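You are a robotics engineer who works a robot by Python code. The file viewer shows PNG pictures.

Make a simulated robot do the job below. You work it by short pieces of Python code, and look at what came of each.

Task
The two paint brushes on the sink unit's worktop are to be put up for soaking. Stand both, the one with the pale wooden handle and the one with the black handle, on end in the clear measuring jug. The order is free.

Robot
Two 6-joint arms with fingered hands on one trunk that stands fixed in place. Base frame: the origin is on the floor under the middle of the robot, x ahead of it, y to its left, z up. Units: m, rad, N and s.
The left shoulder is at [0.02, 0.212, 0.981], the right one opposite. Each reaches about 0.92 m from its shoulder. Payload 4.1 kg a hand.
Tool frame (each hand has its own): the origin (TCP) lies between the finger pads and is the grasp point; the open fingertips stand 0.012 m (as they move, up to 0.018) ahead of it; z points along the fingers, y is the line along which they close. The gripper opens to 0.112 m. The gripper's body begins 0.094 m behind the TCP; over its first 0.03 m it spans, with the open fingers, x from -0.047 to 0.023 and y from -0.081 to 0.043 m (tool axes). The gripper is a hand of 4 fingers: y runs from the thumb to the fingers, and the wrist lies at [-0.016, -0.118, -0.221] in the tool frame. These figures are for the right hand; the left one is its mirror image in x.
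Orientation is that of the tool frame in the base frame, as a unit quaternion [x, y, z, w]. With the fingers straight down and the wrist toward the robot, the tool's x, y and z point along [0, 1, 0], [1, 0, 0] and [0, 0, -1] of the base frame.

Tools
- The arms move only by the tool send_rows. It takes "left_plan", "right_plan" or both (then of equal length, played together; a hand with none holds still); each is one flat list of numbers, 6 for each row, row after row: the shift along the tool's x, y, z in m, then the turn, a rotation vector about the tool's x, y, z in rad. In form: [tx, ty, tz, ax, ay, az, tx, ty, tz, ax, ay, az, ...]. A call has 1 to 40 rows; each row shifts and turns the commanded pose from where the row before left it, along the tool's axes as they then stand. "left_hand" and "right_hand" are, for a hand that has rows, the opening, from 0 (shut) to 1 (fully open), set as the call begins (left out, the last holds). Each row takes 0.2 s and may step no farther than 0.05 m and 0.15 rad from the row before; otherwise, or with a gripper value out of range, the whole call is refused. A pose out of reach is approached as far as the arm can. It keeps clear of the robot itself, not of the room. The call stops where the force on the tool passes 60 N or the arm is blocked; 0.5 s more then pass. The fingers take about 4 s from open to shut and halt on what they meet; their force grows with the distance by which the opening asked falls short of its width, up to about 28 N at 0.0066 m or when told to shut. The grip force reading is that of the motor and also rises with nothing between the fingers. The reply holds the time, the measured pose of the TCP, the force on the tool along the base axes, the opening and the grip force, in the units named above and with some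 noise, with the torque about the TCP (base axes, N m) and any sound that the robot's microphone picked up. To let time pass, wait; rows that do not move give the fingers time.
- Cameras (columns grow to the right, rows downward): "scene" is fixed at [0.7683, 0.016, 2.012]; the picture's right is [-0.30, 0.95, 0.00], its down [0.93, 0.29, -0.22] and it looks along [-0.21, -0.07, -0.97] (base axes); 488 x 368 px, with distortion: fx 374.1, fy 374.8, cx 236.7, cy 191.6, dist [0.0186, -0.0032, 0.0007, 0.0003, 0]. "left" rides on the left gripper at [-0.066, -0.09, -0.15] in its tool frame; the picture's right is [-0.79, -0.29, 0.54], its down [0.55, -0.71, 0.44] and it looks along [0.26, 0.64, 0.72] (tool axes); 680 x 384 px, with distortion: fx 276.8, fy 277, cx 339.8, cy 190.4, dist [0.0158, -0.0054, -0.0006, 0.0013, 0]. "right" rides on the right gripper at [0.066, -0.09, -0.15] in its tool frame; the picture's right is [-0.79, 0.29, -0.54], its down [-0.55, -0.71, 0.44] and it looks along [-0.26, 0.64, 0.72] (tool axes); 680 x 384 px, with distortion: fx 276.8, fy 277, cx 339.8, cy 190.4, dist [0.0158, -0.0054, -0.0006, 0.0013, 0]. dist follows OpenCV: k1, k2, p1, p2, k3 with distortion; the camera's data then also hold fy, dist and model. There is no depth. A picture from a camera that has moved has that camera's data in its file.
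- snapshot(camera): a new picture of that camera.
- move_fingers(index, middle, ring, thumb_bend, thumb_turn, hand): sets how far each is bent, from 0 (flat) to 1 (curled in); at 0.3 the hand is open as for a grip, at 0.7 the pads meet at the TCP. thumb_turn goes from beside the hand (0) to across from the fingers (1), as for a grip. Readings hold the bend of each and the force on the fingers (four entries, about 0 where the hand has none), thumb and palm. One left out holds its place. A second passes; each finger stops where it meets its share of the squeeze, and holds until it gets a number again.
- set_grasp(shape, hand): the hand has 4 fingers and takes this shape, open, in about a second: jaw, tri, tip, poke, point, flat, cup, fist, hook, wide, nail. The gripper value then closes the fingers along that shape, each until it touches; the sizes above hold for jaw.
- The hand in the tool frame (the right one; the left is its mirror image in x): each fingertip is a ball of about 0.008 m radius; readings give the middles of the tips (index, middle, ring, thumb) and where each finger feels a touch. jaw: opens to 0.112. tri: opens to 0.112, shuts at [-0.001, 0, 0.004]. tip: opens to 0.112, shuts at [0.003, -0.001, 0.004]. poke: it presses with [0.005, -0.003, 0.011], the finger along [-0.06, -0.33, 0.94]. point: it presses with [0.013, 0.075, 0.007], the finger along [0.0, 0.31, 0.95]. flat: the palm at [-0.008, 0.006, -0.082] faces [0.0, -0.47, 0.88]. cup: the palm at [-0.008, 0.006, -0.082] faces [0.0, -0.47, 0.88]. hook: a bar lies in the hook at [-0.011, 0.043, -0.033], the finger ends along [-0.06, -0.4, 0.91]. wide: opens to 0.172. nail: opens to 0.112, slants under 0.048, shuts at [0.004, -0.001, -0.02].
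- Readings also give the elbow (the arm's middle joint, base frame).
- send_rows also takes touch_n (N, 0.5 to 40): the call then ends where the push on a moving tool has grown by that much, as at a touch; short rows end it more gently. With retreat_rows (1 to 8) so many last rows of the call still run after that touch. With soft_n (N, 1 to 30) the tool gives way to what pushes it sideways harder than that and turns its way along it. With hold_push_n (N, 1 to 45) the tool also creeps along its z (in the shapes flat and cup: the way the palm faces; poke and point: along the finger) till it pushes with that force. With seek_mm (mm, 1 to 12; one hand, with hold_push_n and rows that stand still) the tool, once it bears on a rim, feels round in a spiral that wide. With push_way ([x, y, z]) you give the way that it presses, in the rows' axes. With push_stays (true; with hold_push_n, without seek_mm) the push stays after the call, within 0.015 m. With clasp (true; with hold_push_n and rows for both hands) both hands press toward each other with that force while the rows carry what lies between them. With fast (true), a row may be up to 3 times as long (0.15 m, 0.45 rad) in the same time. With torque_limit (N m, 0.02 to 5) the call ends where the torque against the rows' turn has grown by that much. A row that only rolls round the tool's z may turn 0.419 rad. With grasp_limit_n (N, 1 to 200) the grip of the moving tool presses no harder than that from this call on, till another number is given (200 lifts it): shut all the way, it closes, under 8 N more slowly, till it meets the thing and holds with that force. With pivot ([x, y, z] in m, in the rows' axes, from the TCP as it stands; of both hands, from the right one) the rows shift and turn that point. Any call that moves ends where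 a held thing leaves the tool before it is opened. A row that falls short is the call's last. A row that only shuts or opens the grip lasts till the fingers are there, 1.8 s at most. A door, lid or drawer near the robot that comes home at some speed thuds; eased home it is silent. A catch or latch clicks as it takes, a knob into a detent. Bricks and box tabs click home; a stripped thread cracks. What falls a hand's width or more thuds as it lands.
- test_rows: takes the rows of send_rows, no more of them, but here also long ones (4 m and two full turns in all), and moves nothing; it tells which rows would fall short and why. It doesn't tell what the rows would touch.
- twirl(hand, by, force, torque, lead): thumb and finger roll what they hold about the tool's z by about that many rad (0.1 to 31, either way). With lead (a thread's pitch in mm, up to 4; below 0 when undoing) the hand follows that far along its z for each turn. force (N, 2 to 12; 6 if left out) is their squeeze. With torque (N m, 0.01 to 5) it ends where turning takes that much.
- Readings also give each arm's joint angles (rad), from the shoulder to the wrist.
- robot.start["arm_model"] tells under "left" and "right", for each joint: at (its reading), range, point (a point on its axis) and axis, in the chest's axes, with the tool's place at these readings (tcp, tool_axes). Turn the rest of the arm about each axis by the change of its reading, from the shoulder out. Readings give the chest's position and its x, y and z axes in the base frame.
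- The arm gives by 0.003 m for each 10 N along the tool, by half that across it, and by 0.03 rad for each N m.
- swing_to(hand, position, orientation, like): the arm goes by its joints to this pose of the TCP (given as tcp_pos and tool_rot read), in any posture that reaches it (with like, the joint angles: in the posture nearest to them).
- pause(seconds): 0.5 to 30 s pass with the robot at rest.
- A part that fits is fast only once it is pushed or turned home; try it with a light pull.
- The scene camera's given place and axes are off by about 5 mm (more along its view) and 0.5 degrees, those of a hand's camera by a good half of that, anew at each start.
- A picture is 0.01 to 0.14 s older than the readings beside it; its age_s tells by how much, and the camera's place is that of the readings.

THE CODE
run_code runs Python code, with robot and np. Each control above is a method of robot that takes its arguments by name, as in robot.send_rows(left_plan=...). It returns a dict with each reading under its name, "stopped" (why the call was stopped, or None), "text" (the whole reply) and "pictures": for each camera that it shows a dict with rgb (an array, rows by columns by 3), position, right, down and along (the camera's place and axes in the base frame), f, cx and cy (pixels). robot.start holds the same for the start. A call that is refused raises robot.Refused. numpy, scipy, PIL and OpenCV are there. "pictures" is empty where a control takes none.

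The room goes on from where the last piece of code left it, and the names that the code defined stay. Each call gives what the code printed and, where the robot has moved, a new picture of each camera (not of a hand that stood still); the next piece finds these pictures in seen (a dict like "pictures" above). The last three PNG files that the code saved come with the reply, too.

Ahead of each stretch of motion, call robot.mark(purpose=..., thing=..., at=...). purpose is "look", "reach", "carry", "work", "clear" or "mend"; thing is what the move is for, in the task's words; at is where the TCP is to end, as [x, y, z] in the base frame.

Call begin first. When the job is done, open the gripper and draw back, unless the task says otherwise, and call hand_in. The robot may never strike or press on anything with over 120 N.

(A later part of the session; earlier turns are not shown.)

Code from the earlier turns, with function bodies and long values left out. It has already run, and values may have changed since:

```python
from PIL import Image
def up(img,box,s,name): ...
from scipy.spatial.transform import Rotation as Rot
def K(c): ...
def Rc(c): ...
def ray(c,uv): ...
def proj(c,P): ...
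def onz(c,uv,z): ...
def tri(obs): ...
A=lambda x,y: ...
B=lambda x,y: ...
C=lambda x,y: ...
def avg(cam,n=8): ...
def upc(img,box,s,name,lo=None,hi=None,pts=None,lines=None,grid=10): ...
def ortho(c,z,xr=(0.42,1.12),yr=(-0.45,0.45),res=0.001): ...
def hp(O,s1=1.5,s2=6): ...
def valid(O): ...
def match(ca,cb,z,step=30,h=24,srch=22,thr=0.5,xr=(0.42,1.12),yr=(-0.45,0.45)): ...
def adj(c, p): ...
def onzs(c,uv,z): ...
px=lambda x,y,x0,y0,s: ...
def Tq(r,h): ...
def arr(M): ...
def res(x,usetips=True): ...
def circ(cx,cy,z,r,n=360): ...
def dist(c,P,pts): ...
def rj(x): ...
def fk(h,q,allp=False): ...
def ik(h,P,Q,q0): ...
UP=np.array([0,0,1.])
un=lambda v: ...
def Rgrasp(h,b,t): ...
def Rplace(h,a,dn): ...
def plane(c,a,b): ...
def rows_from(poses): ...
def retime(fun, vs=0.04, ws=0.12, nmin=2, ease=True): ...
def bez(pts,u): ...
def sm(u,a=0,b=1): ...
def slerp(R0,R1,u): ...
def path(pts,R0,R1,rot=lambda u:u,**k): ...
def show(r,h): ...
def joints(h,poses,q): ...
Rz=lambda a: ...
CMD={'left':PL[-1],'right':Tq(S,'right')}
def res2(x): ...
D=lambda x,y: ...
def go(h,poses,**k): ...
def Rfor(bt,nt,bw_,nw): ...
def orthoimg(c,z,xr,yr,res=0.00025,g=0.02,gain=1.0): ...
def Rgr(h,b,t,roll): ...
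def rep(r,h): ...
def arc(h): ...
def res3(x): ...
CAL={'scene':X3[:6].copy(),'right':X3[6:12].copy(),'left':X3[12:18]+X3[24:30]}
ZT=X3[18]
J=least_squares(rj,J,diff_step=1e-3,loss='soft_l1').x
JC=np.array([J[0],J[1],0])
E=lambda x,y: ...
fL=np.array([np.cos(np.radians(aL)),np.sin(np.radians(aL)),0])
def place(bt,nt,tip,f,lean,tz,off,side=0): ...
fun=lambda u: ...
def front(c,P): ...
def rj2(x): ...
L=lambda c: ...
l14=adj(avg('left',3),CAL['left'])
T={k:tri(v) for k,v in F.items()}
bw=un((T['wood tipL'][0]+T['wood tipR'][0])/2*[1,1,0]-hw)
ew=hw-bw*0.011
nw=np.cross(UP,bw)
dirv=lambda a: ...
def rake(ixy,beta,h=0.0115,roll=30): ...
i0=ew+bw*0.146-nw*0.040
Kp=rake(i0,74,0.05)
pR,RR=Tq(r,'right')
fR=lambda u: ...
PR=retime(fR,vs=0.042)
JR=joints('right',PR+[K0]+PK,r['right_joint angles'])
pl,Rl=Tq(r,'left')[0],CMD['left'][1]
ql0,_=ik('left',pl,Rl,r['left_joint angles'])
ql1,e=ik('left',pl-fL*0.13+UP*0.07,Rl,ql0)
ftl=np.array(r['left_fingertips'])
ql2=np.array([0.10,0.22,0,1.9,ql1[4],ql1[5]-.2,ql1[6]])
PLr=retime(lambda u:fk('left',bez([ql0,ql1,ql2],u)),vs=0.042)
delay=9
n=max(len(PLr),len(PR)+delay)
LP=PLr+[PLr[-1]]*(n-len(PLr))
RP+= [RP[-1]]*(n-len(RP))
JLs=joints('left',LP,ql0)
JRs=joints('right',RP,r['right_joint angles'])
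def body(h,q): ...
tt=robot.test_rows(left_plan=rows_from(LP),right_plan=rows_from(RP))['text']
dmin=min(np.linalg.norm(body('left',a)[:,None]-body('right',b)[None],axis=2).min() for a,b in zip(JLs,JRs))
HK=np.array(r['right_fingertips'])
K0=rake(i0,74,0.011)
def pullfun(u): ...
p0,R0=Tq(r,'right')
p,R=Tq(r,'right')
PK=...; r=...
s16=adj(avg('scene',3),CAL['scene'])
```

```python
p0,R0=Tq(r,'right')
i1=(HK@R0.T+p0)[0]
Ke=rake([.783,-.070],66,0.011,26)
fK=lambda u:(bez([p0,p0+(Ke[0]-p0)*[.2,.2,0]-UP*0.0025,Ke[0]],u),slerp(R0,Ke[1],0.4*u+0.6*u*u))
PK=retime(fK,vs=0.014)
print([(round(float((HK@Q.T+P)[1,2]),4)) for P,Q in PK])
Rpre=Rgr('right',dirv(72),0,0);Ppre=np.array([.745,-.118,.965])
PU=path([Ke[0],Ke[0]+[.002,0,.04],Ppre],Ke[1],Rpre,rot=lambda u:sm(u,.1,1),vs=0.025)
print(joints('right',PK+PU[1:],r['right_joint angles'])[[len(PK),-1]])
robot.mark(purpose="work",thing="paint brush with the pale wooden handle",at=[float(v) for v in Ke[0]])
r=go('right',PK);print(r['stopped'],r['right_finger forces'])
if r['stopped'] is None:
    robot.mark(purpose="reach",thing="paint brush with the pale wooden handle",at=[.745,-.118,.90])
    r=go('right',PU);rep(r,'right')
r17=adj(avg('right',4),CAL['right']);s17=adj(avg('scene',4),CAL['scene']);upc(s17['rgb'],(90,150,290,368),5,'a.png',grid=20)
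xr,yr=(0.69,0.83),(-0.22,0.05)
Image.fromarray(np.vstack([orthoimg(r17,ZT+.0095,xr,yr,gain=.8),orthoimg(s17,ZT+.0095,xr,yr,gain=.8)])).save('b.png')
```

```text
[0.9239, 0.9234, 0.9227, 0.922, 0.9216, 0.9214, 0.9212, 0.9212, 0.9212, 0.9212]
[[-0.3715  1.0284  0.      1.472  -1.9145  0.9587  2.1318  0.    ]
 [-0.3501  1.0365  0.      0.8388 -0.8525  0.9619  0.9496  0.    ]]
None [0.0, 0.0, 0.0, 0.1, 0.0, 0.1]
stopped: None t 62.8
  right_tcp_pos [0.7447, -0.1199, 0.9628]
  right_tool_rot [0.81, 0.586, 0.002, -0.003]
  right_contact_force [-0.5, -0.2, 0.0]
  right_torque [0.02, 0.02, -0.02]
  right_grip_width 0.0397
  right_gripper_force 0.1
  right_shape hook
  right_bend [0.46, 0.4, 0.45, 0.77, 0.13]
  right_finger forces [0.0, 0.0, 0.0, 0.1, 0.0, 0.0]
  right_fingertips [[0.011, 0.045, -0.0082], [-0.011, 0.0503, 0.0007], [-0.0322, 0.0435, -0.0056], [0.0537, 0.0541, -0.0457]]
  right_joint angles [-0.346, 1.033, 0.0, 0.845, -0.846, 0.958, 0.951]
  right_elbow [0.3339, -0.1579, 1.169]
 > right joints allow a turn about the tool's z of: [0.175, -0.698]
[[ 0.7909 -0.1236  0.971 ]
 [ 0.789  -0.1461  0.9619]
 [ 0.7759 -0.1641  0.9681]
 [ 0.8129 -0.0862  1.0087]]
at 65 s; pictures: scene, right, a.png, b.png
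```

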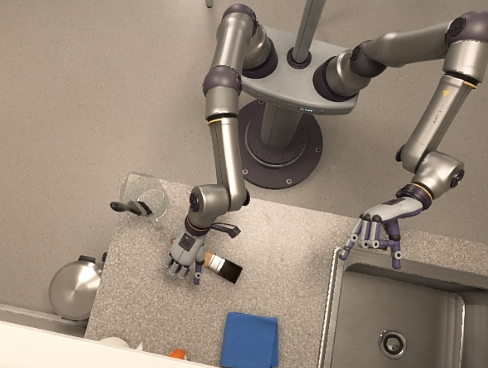

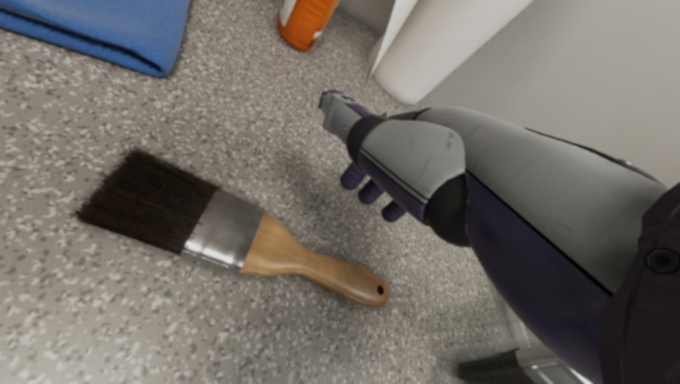

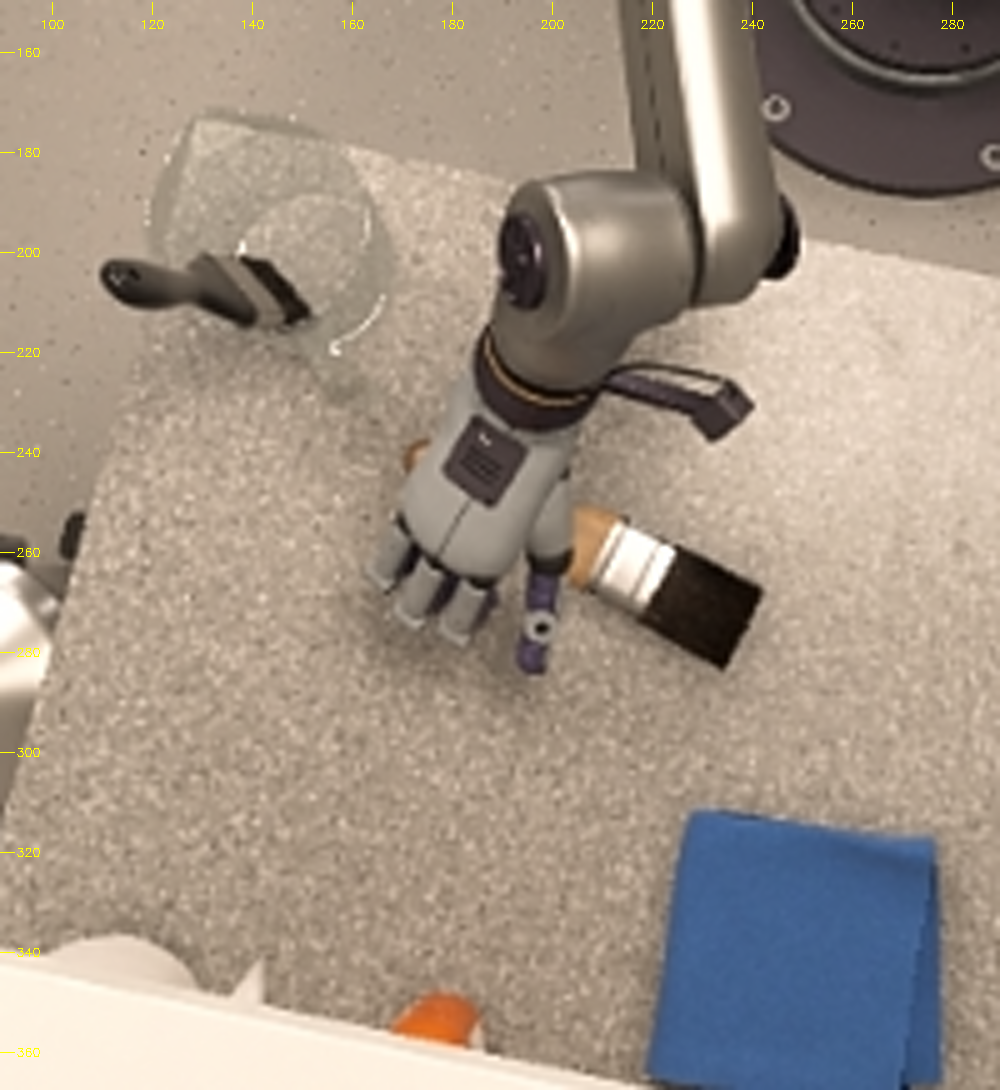

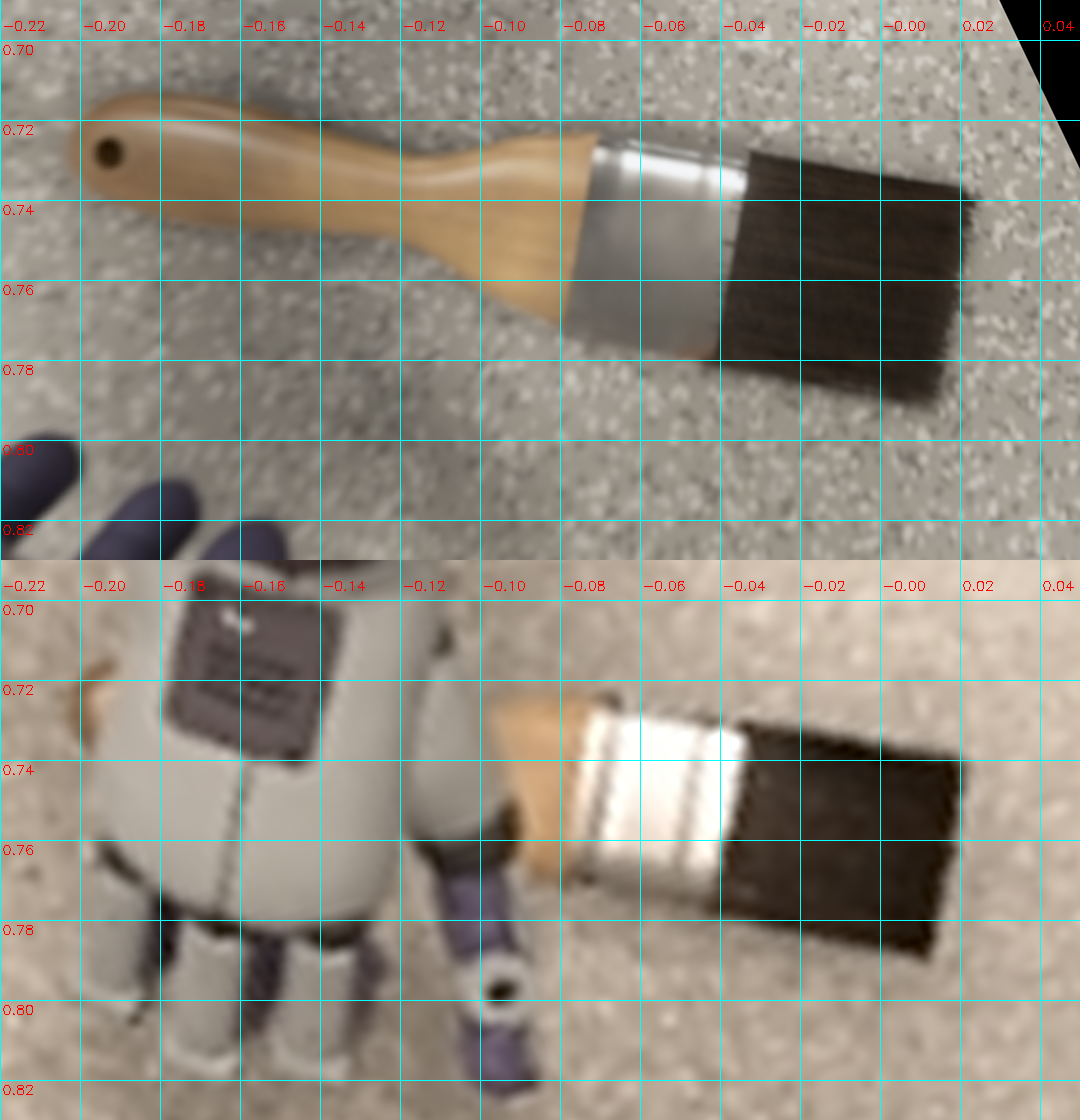

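```python
bw=dirv(80);nw=np.cross(UP,bw);neckw=np.array([.738,-.127,0])
RgR=Rgr('right',dirv(73),0,0.5);pmR=np.array([.005,0,-.0195])
GR=neckw+UP*0.9245-RgR@pmR
robot.mark(purpose="reach",thing="paint brush with the pale wooden handle",at=[float(v) for v in GR-UP*.005])
r=robot.set_grasp(shape='nail',hand='right')
p0,R0=Tq(r,'right')
zs=np.interp(np.arange(18),[0,3,11,13,15,16,17],[p0[2],p0[2]-.004,.938,.926,.912,.907,GR[2]])
PG=[(np.r_[(p0+(GR-p0)*sm(i/9))[:2],z],slerp(R0,RgR,sm(i/9))) for i,z in enumerate(zs)]
r=go('right',PG,right_hand=0.30);rep(r,'right')
r18=adj(avg('right',3),CAL['right']);upc(255*(r18['rgb']/255)**.7,(210,130,450,340),5,'a.png',grid=20)
```

```text
stopped: None t 69.9
  right_tcp_pos [0.7373, -0.1306, 0.9065]
  right_tool_rot [0.803, 0.596, 0.002, 0.005]
  right_contact_force [-0.4, -0.1, 0.6]
  right_torque [0.01, -0.01, 0.02]
  right_grip_width 0.0339
  right_gripper_force 0.0
  right_shape nail
  right_bend [0.7, 0.91, 0.94, 0.5, 1.0]
  right_finger forces [0.0, 0.0, 0.1, 0.0, 0.0, 0.0]
  right_fingertips [[0.0099, 0.0245, -0.0197], [-0.0104, -0.0158, -0.0352], [-0.0264, -0.0211, -0.0455], [0.001, -0.0255, -0.0199]]
  right_joint angles [-0.288, 0.974, 0.0, 1.171, -1.049, 0.745, 1.185]
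  right_elbow [0.3374, -0.1877, 1.1828]
 > right joints allow a turn about the tool's z of: [0.524, -1.047]
[[ 0.7634 -0.1281  0.9264]
 [ 0.7188 -0.1358  0.9416]
 [ 0.709  -0.1495  0.9519]
 [ 0.713  -0.1221  0.9261]]
at 71 s; pictures: scene, right, a.png
```

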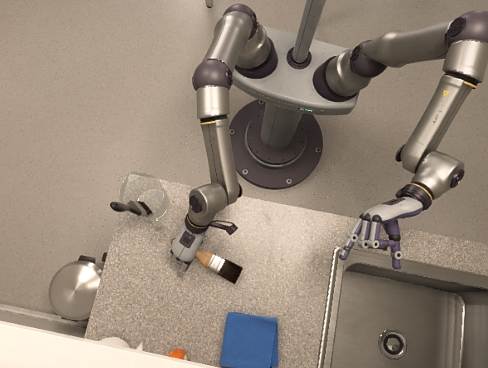

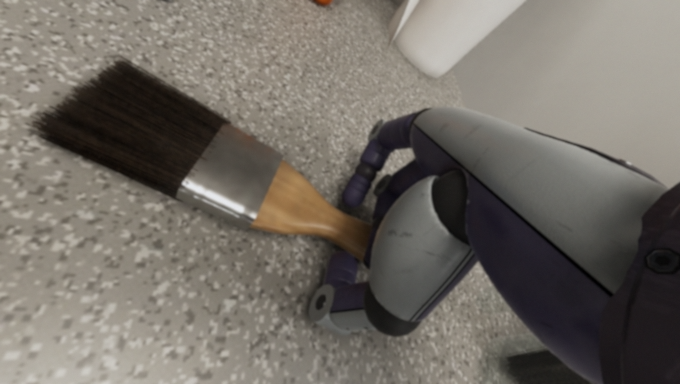

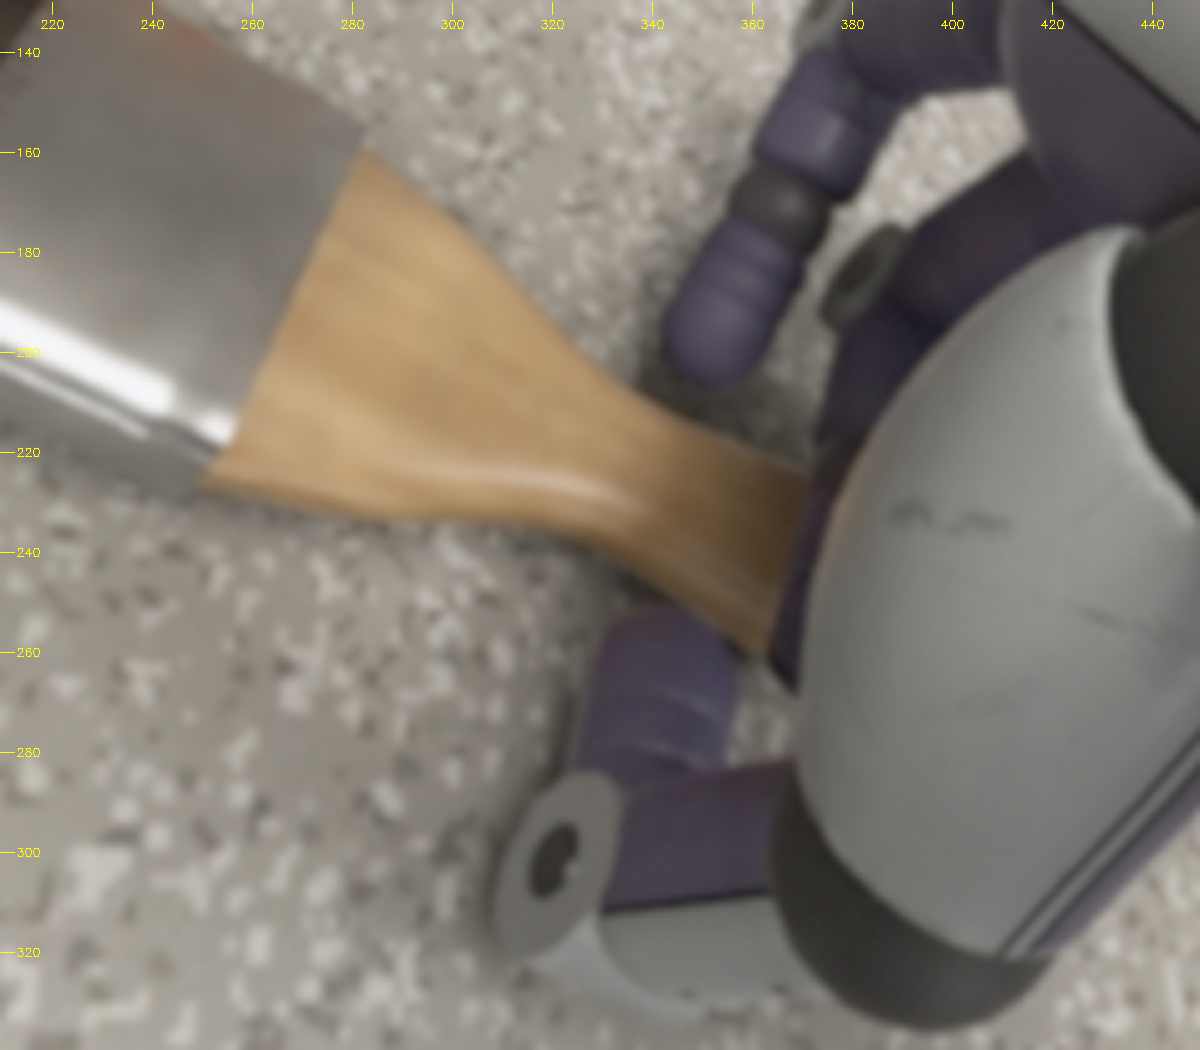

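```python
r=robot.send_rows(right_plan=[0.]*6*8,hold_push_n=3);rep(r,'right')
ff=r['right_finger forces']
if ff[0]+ff[4]>1.5 and ff[1]<1 and ff[2]<1:
    r=robot.send_rows(right_plan=[0.]*6*2,right_hand=0.0,grasp_limit_n=9,hold_push_n=3);rep(r,'right')
r19=adj(avg('right',2),CAL['right']);upc(255*(r19['rgb']/255)**.7,(210,130,450,340),5,'a.png',grid=20)
```

```text
stopped: None t 74.5
  right_tcp_pos [0.7353, -0.132, 0.8994]
  right_tool_rot [0.803, 0.596, 0.002, 0.005]
  right_contact_force [0.0, -0.2, 3.7]
  right_mean force [-0.16, 0.33, 0.99]
  right_torque [-0.01, 0.11, 0.0]
  right_grip_width 0.0338
  right_gripper_force 0.0
  right_shape nail
  right_bend [0.7, 0.91, 0.94, 0.5, 1.0]
  right_finger forces [0.2, 0.0, 0.0, 0.0, 3.1, 0.1]
  right_fingertips [[0.0099, 0.0245, -0.0197], [-0.0104, -0.0158, -0.0352], [-0.0264, -0.0211, -0.0455], [0.001, -0.0255, -0.0199]]
  right_touch [None, None, None, [-0.0041, -0.0277, -0.011]]
  right_joint angles [-0.283, 0.977, 0.0, 1.187, -1.07, 0.731, 1.206]
  right_elbow [0.3374, -0.1855, 1.1787]
 > right joints allow a turn about the tool's z of: [0.524, -0.349]
[[ 0.7614 -0.1295  0.9193]
 [ 0.7168 -0.1372  0.9345]
 [ 0.707  -0.1509  0.9448]
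 [ 0.711  -0.1235  0.919 ]]
touch [None, None, None, array([ 0.7075, -0.1278,  0.9101])]
stopped: None t 76.6
  right_tcp_pos [0.7366, -0.1315, 0.8972]
  right_tool_rot [0.803, 0.596, 0.004, 0.005]
  right_contact_force [0.1, -0.7, 2.7]
  right_mean force [0.28, -0.12, 2.17]
  right_torque [0.0, -0.02, -0.01]
  right_grip_width 0.0203
  right_gripper_force 9.4
  right_shape nail
  right_bend [0.74, 0.98, 1.0, 0.5, 1.0]
  right_finger forces [9.2, 0.1, 0.0, 0.0, 6.9, 0.1]
  right_fingertips [[0.0082, 0.0178, -0.0189], [-0.0116, -0.0197, -0.0471], [-0.0271, -0.0245, -0.0582], [-0.0002, -0.0164, -0.0212]]
  right_touch [[0.0086, 0.0121, -0.0185], None, None, [0.0001, -0.0092, -0.0208]]
  right_joint angles [-0.281, 0.979, 0.0, 1.192, -1.075, 0.726, 1.215]
  right_elbow [0.3374, -0.1855, 1.1787]
 > right joints allow a turn about the tool's z of: [0.524, -0.349]
[[ 0.7558 -0.1287  0.9163]
 [ 0.7138 -0.1367  0.944 ]
 [ 0.7046 -0.1502  0.9551]
 [ 0.7206 -0.1269  0.9182]]
touch [array([ 0.7504, -0.1267,  0.9159]), None, None, array([ 0.7276, -0.1287,  0.9179])]
at 77 s; pictures: scene, right, a.png
```

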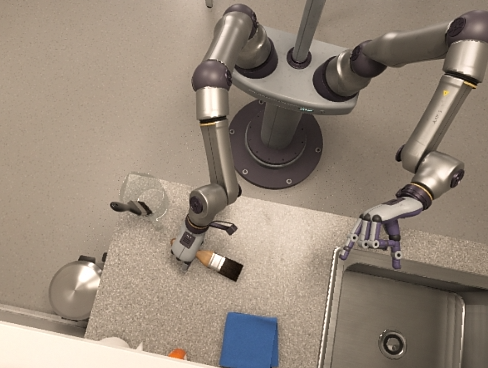

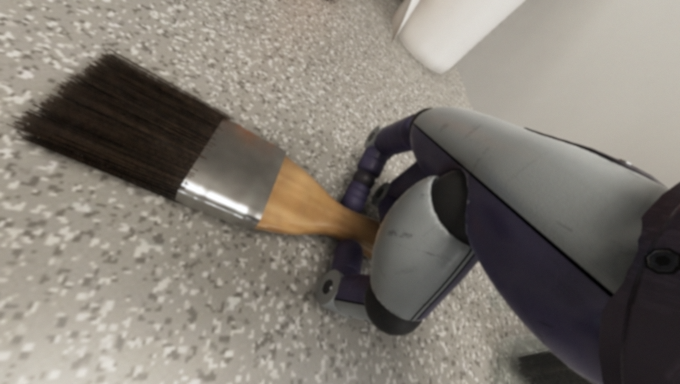

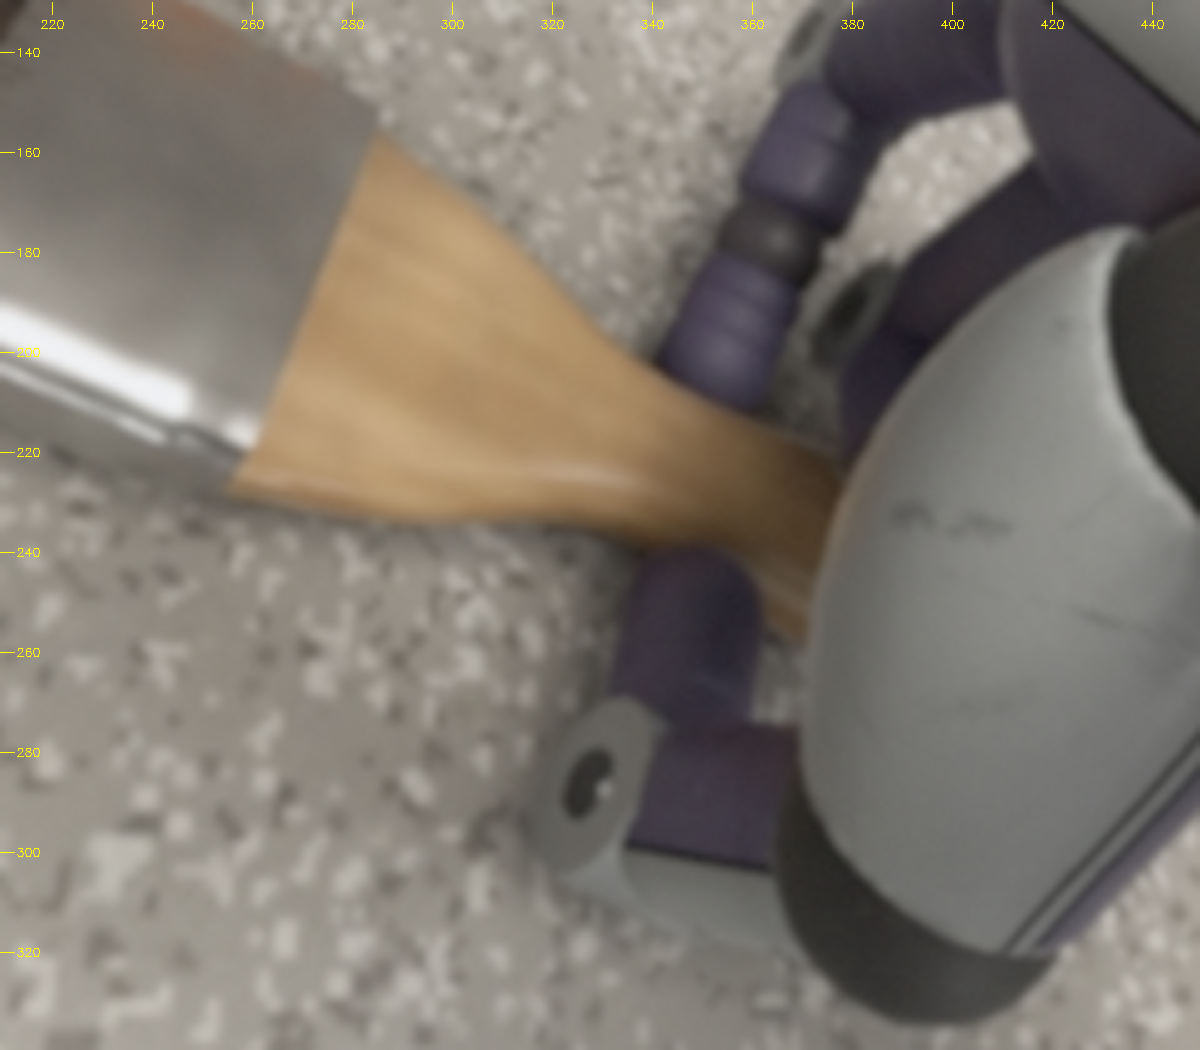

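```python
p0=Tq(r,'right')[0];R0=RgR
robot.mark(purpose="carry",thing="paint brush with the pale wooden handle",at=[.63,-.30,1.075])
r=go('right',[(p0+UP*h+bw*4*h*h+nw*2*h*h,R0) for h in (0,.002,.004,.007,.011,.016,.023,.030,.037,.043,.047)]);rep(r,'right')
r20=adj(avg('right',2),CAL['right']);s20=adj(avg('scene',3),CAL['scene'])
upc(r20['rgb'],(0,40,450,340),3,'a.png',grid=20)
upc(s20['rgb'],(100,160,260,300),9,'b.png',grid=10,lines=L(s20))
```

```text
stopped: None t 80.0
  right_tcp_pos [0.7332, -0.1222, 0.9448]
  right_tool_rot [0.803, 0.596, 0.002, 0.005]
  right_contact_force [0.1, 0.3, -0.9]
  right_torque [-0.04, 0.01, -0.01]
  right_grip_width 0.0193
  right_gripper_force 9.5
  right_shape nail
  right_bend [0.74, 1.0, 1.0, 0.5, 1.0]
  right_finger forces [6.2, 0.0, 0.6, 0.0, 6.8, 0.1]
  right_fingertips [[0.0082, 0.0178, -0.0189], [-0.0108, -0.02, -0.054], [-0.0282, -0.0237, -0.0634], [0.0005, -0.0174, -0.0208]]
  right_touch [[0.0074, 0.0113, -0.0203], None, [-0.0326, 0.0168, -0.0319], [0.002, -0.0097, -0.0215]]
  right_joint angles [-0.33, 0.962, 0.0, 1.077, -0.96, 0.834, 1.086]
  right_elbow [0.3302, -0.1767, 1.1873]
 > right joints allow a turn about the tool's z of: [0.524, -0.873]
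[[ 0.7524 -0.1194  0.9639]
 [ 0.7104 -0.1264  0.9986]
 [ 0.7018 -0.142   1.008 ]
 [ 0.7165 -0.1166  0.9654]]
touch [array([ 0.746 , -0.1183,  0.9652]), None, array([ 0.7395, -0.1581,  0.977 ]), array([ 0.7243, -0.1174,  0.9662])]
at 81 s; pictures: scene, right, a.png, b.png
```

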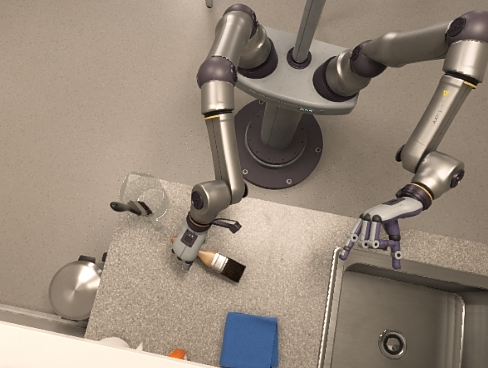

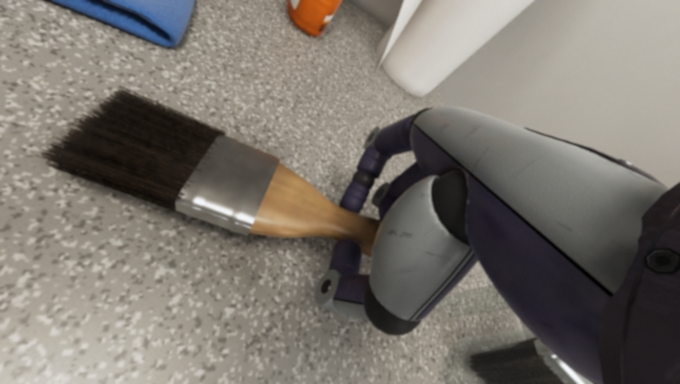

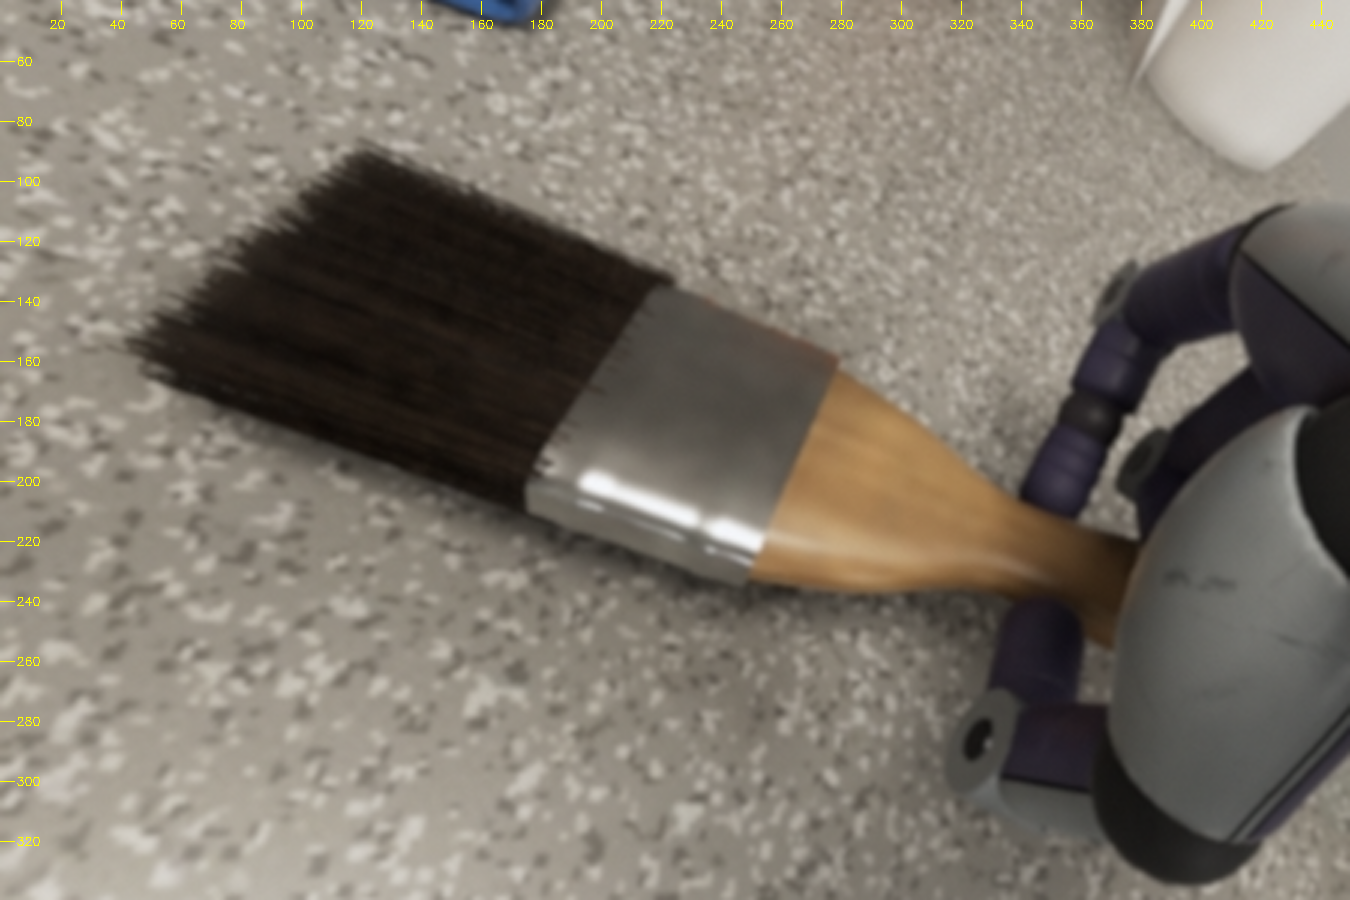

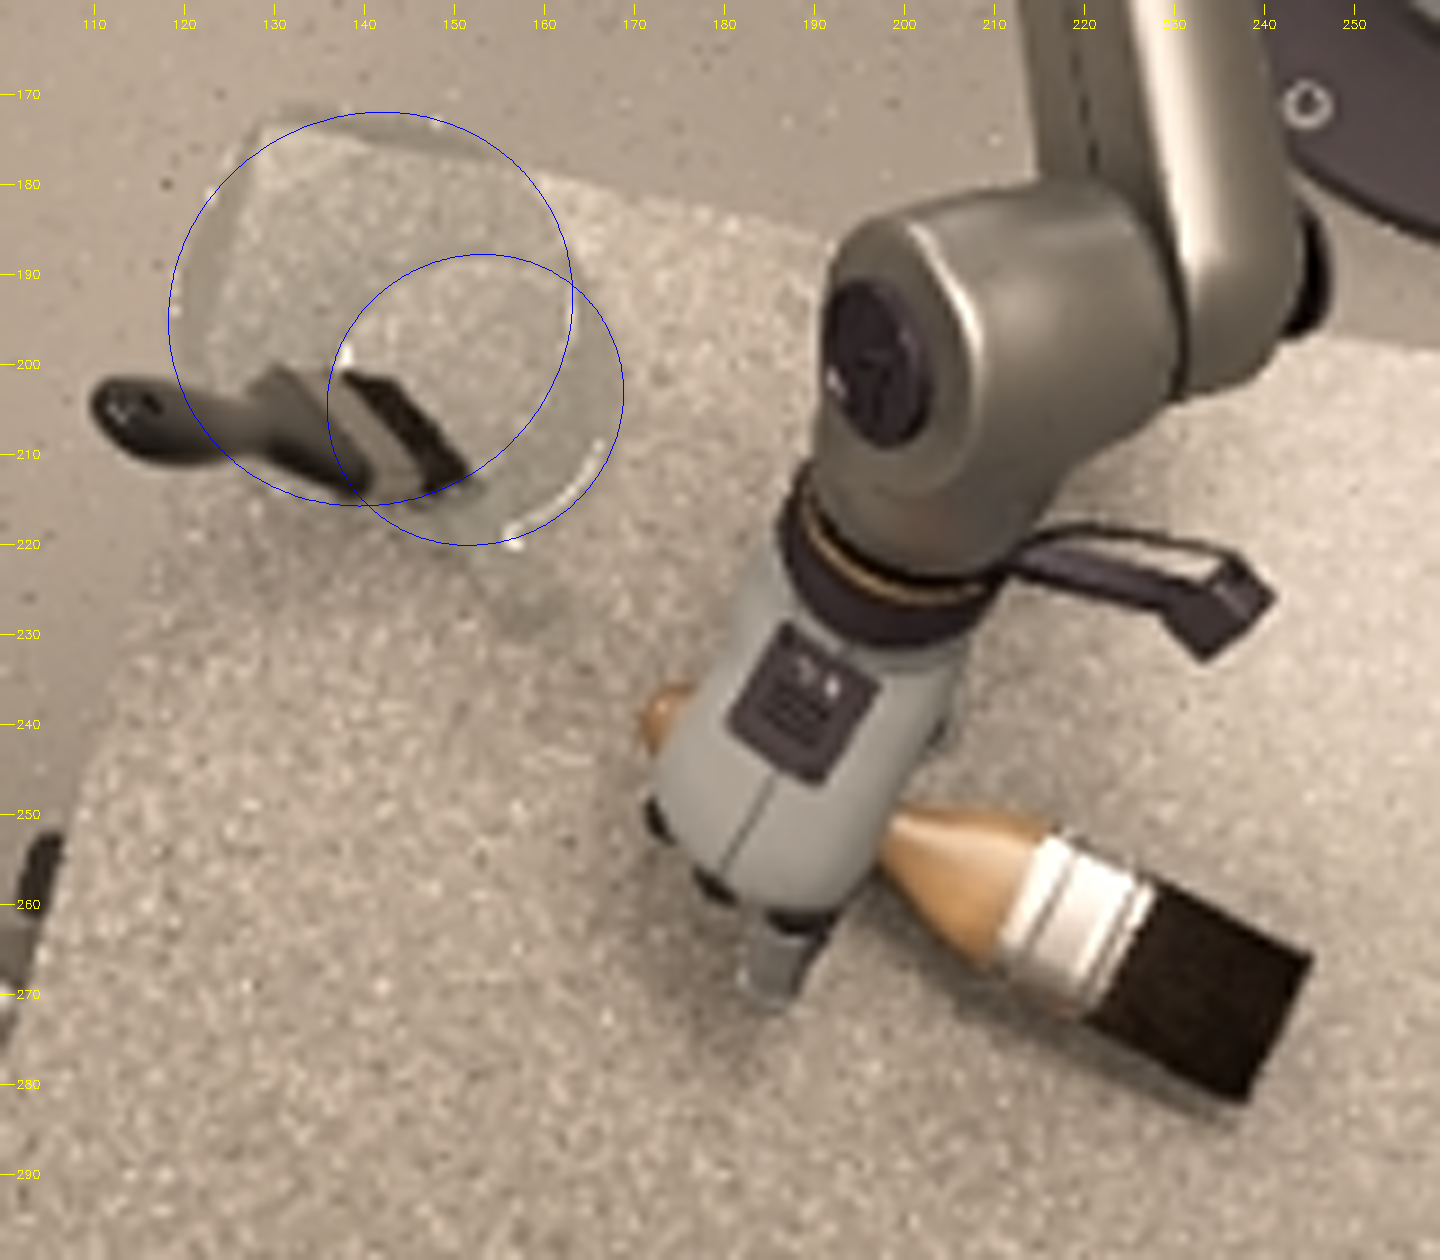

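```python
G=lambda x,y:(r20,px(x,y,0,40,3));H=lambda x,y:(s20,px(x,y,100,160,9))
c1=tri([G(362,148),H(1245,1105)]);c2=tri([G(128,348),H(1313,958)]);print(c1,c2)
p,R=Tq(r,'right');ft=np.array(r['right_fingertips']);pinR=(ft[0]+ft[3])/2
tipR=R.T@((c1[0]+c2[0])/2-UP*0.004-p);btR=un(tipR-pinR);wtR=R.T@un(c1[0]-c2[0]);ntR=un(np.cross(wtR,btR));ntR*=np.sign(ntR[2])
print(pinR,tipR,np.linalg.norm(tipR-pinR),btR,wtR,ntR)
b1,b2=onz(*H(395,380),.915),onz(*H(470,470),.915);b0=onz(*H(340,373),.97);be=onz(*H(95,400),1.128)
print('black tip',b1-JC,b2-JC,b0-JC,'end',be-JC)
print('from left cam',onz(l14,px(1200,310,200,0,3),.915)-JC,onz(l14,px(1440,530,200,0,3),.915)-JC)
print('from right cam',onz(r20,(471,357),.915)-JC,onz(r20,(473,374),.915)-JC)
for a in (-45,-50,-55,-60,-70):
    f=dirv(a)
    for lean,tz,off in ((2,J[4]+.03,-.018),(0,1.0,-.018),(-6,.933,-.016)):
        P,Rr=place(btR,ntR,tipR,f,lean,tz,off,-.003)
        q,e=ik('right',P,Rr,[-.3,.3,0,1.76,-2.13,.87,.47]);print(a,lean,P,q,round(e,4))
```

```text
(array([0.7829, 0.0213, 0.945 ]), [array([1. , 0.2]), array([ 0.2, -0. ])]) (array([0.7331, 0.0296, 0.9432]), [array([ 4.8, -0.4]), array([ 0.5, -0.2])])
[ 0.0044  0.0002 -0.0198] [ 0.1485 -0.0191  0.0041] 0.1474085090263528 [ 0.978  -0.1307  0.1626] [ 0.1297  0.9913 -0.0245] [-0.1579  0.0451  0.9864]
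black tip [ 0.0023 -0.0272  0.915 ] [0.0237 0.0072 0.915 ] [ 0.0117 -0.0283  0.97  ] end [ 0.056  -0.0393  1.128 ]
from left cam [ 0.0075 -0.0304  0.915 ] [0.0349 0.0103 0.915 ]
from right cam [0.0338 0.0052 0.915 ] [0.0211 0.0069 0.915 ]
-45 2 [ 0.6413 -0.301   1.2332] [-0.0887  0.2066  0.      1.8606 -2.5942  0.5454  0.9747] 0.0
-45 0 [ 0.6377 -0.2974  1.1484] [-0.0092  0.2846  0.      2.0314 -2.8623  0.7728  1.226 ] 0.0028
-45 -6 [ 0.628  -0.2877  1.0827] [-0.0267  0.4239  0.      2.1704 -2.8623  1.1207  1.2299] 0.0259
-50 2 [ 0.6406 -0.3012  1.2332] [-0.1483  0.2368  0.      1.867  -2.4376  0.6725  0.8654] 0.0
-50 0 [ 0.6373 -0.2972  1.1484] [-0.0582  0.3136  0.      2.0416 -2.7223  0.8702  1.1439] 0.0
-50 -6 [ 0.6285 -0.2868  1.0827] [-0.0162  0.4509  0.      2.1757 -2.8623  1.1914  1.2382] 0.0047
-55 2 [ 0.6398 -0.3013  1.2332] [-0.2013  0.2734  0.      1.8538 -2.3177  0.7924  0.7925] 0.0
-55 0 [ 0.6369 -0.297   1.1484] [-0.1133  0.3493  0.      2.0335 -2.5807  0.9667  1.0696] 0.0
-55 -6 [ 0.6291 -0.2859  1.0827] [-0.0577  0.4851  0.      2.1636 -2.7552  1.26    1.2005] 0.0
-60 2 [ 0.6391 -0.3013  1.2332] [-0.2472  0.3153  0.      1.825  -2.2203  0.9052  0.7401] 0.0
-60 0 [ 0.6365 -0.2968  1.1484] [-0.1635  0.3894  0.      2.0099 -2.4563  1.0585  1.0122] 0.0
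-60 -6 [ 0.6297 -0.285   1.0827] [-0.1103  0.5241  0.      2.1349 -2.6256  1.3245  1.1576] 0.0
-70 2 [ 0.6376 -0.3012  1.2332] [-0.3185  0.4123  0.      1.7282 -2.0667  1.1105  0.6648] 0.0
-70 0 [ 0.6358 -0.2963  1.1484] [-0.2458  0.4805  0.      1.9224 -2.2461  1.2267  0.9256] 0.0
-70 -6 [ 0.6312 -0.2835  1.0827] [-0.1986  0.6099  0.      2.0392 -2.3928  1.4388  1.0838] 0.0
at 81 s; pictures: none, as the robot has not moved
```

```python
fRr=dirv(-60)
Pe,Re=place(btR,ntR,tipR,fRr,1,J[4]+.032,-.016,-.003)
p0,R0=Tq(r,'right')[0],RgR
fun=lambda u:(bez([p0,p0+np.array([-.04,0.0,.12]),Pe+np.array([.02,.14,.02]),Pe],u),slerp(R0,Re,0.35*u+0.65*sm(u)))
PC=retime(fun,vs=0.026,ws=0.11);print(len(PC))
JJ=joints('right',PC,r['right_joint angles'])
obst=np.vstack([circ(J[0],J[1],z,J[3],40) for z in np.linspace(.92,J[4],8)]+[np.linspace([.714,-.224,.94],[.714,-.224,1.04],8),np.linspace([.68,-.25,1.045],[.714,-.224,1.04],5),np.linspace(JC+[.017,-.01,.915],JC+[.058,-.036,1.128],20)])
dall=[]
for (P,Q),j in zip(PC,JJ):
    br=np.vstack([np.linspace(pinR-btR*.076,tipR,12),tipR+wtR*.025,tipR-wtR*.025])@Q.T+P
    hd=np.array([[x,y,z] for x in(-.052,.026) for y,z in((.05,-.04),(-.05,-.03),(.04,-.1),(-.08,-.12),(-.12,-.2))]+[[.08,-.1,-.15]])@Q.T+P
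    d=lambda a:np.linalg.norm(a[:,None]-obst[None],axis=2).min();g=Q.T@-UP;dall.append(min(d(br),d(hd)))
    print(P,P+Q@tipR,'brush %.3f hand %.3f'%(d(br),d(hd)),'g %.2f %.2f %.2f'%(g@btR,g@ntR,g@wtR),j[[3,4,5,6,7]].round(2))
tt=robot.test_rows(right_plan=rows_from(PC))['text'];print(tt)
if tt.startswith('every row') and min(dall)>0.027 and JJ[:,3].min()>0.55:
    robot.mark(purpose="carry",thing="paint brush with the pale wooden handle",at=[.63,-.285,1.08])
    r=go('right',PC);rep(r,'right')
    p,R=Tq(r,'right');print(p-PC[-1][0],np.degrees(Rot.from_matrix(PC[-1][1].T@R).as_rotvec()))
    r21=adj(avg('right',3),CAL['right']);s21=adj(avg('scene',3),CAL['scene'])
    tp=p+R@tipR;pts=np.array([tp+R@wtR*.025,tp-R@wtR*.025])
    upc(r21['rgb'],(0,0,480,384),3,'a.png',grid=20,pts=proj(r21,pts),lines=L(r21))
    upc(s21['rgb'],(90,130,230,250),8,'b.png',grid=20,pts=proj(s21,pts),lines=L(s21))
```

```text
20
[ 0.7332 -0.1222  0.9448] [0.7584 0.0254 0.9405] brush 0.034 hand 0.058 g 0.16 0.99 -0.03 [ 1.08 -0.96  0.83  1.09  0.  ]
[ 0.7312 -0.1222  0.951 ] [0.7559 0.0254 0.9454] brush 0.033 hand 0.059 g 0.17 0.98 -0.04 [ 1.09 -0.96  0.84  1.08  0.  ]
[ 0.7264 -0.1226  0.9661] [0.7495 0.0251 0.9565] brush 0.033 hand 0.060 g 0.20 0.98 -0.04 [ 1.09 -0.97  0.87  1.07  0.  ]
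[ 0.7192 -0.1239  0.9901] [0.7392 0.0235 0.9724] brush 0.034 hand 0.057 g 0.25 0.97 -0.06 [ 1.1  -1.    0.91  1.04  0.  ]
[ 0.7124 -0.1262  1.0142] [0.7286 0.0201 0.9864] brush 0.039 hand 0.060 g 0.32 0.95 -0.08 [ 1.11 -1.04  0.95  1.01  0.  ]
[ 0.7058 -0.1295  1.0382] [0.7179 0.0145 0.999 ] brush 0.059 hand 0.074 g 0.39 0.92 -0.10 [ 1.12 -1.1   0.99  0.97  0.  ]
[ 0.6995 -0.1339  1.0622] [0.7073 0.0064 1.0103] brush 0.083 hand 0.081 g 0.47 0.88 -0.12 [ 1.14 -1.16  1.03  0.93  0.  ]
[ 0.6934 -0.1393  1.0857] [ 0.6968 -0.0045  1.0207] brush 0.104 hand 0.095 g 0.55 0.82 -0.13 [ 1.17 -1.22  1.06  0.89  0.  ]
[ 0.6876 -0.1457  1.1079] [ 0.6872 -0.0178  1.03  ] brush 0.121 hand 0.111 g 0.63 0.76 -0.14 [ 1.2  -1.3   1.08  0.86  0.  ]
[ 0.6823 -0.1531  1.1286] [ 0.6784 -0.0334  1.0385] brush 0.133 hand 0.129 g 0.70 0.70 -0.15 [ 1.25 -1.37  1.09  0.82  0.  ]
[ 0.6771 -0.1615  1.148 ] [ 0.6703 -0.0514  1.0466] brush 0.137 hand 0.139 g 0.77 0.62 -0.14 [ 1.3  -1.45  1.1   0.79  0.  ]
[ 0.6721 -0.1711  1.1662] [ 0.663  -0.0718  1.0545] brush 0.136 hand 0.140 g 0.83 0.54 -0.14 [ 1.36 -1.53  1.1   0.76  0.  ]
[ 0.6671 -0.1823  1.1833] [ 0.6564 -0.0948  1.0622] brush 0.126 hand 0.142 g 0.88 0.46 -0.13 [ 1.43 -1.62  1.09  0.74  0.  ]
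[ 0.6622 -0.1954  1.1991] [ 0.6503 -0.1206  1.0699] brush 0.106 hand 0.144 g 0.92 0.37 -0.11 [ 1.5  -1.72  1.08  0.72  0.  ]
[ 0.6571 -0.2112  1.2135] [ 0.6448 -0.1499  1.0774] brush 0.078 hand 0.147 g 0.96 0.28 -0.09 [ 1.57 -1.82  1.06  0.7   0.  ]
[ 0.6518 -0.2312  1.2259] [ 0.6396 -0.1838  1.0843] brush 0.050 hand 0.151 g 0.98 0.19 -0.06 [ 1.65 -1.93  1.03  0.69  0.  ]
[ 0.6467 -0.2543  1.2341] [ 0.6351 -0.2194  1.0889] brush 0.033 hand 0.155 g 0.99 0.11 -0.04 [ 1.73 -2.04  1.    0.69  0.  ]
[ 0.6422 -0.2788  1.237 ] [ 0.6314 -0.2532  1.0898] brush 0.035 hand 0.152 g 1.00 0.05 -0.02 [ 1.79 -2.15  0.95  0.71  0.  ]
[ 0.6397 -0.2944  1.2364] [ 0.6293 -0.2728  1.0885] brush 0.041 hand 0.141 g 1.00 0.03 -0.01 [ 1.82 -2.21  0.93  0.73  0.  ]
[ 0.6388 -0.3008  1.2356] [ 0.6285 -0.2804  1.0875] brush 0.042 hand 0.136 g 1.00 0.02 -0.01 [ 1.83 -2.24  0.92  0.74  0.  ]
every row is in reach
right fingertips at the last pose, as now bent (base frame): [[0.646, -0.273, 1.233], [0.596, -0.265, 1.253], [0.588, -0.262, 1.27], [0.615, -0.289, 1.236]]
stopped: None t 87.7
  right_tcp_pos [0.6411, -0.3006, 1.2363]
  right_tool_rot [0.434, 0.633, -0.291, 0.571]
  right_contact_force [0.3, 0.2, -1.1]
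  right_torque [-0.03, -0.02, 0.02]
  right_grip_width 0.019
  right_gripper_force 9.2
  right_shape nail
  right_bend [0.74, 1.0, 1.0, 0.5, 1.0]
  right_finger forces [6.9, 0.0, 0.0, 0.0, 6.8, 0.0]
  right_fingertips [[0.0082, 0.0178, -0.0189], [-0.0108, -0.02, -0.054], [-0.0282, -0.0237, -0.0634], [0.0, -0.0175, -0.021]]
  right_touch [[0.0074, 0.0119, -0.0199], None, None, [0.0009, -0.0098, -0.0204]]
  right_joint angles [-0.248, 0.321, 0.0, 1.82, -2.234, 0.915, 0.737]
  right_elbow [0.1673, -0.2907, 1.314]
 > right joints allow a turn about the tool's z of: [1.92, -1.396]
[[ 0.6481 -0.2744  1.2339]
 [ 0.5977 -0.2654  1.2539]
 [ 0.5896 -0.2627  1.2721]
 [ 0.6158 -0.2904  1.2378]]
touch [array([ 0.6424, -0.2764,  1.2341]), None, None, array([ 0.6229, -0.2872,  1.2378])]
[0.0023 0.0002 0.0007] [ 0.063  -0.0896 -0.143 ]
at 89 s; pictures: scene, right, a.png, b.png
```

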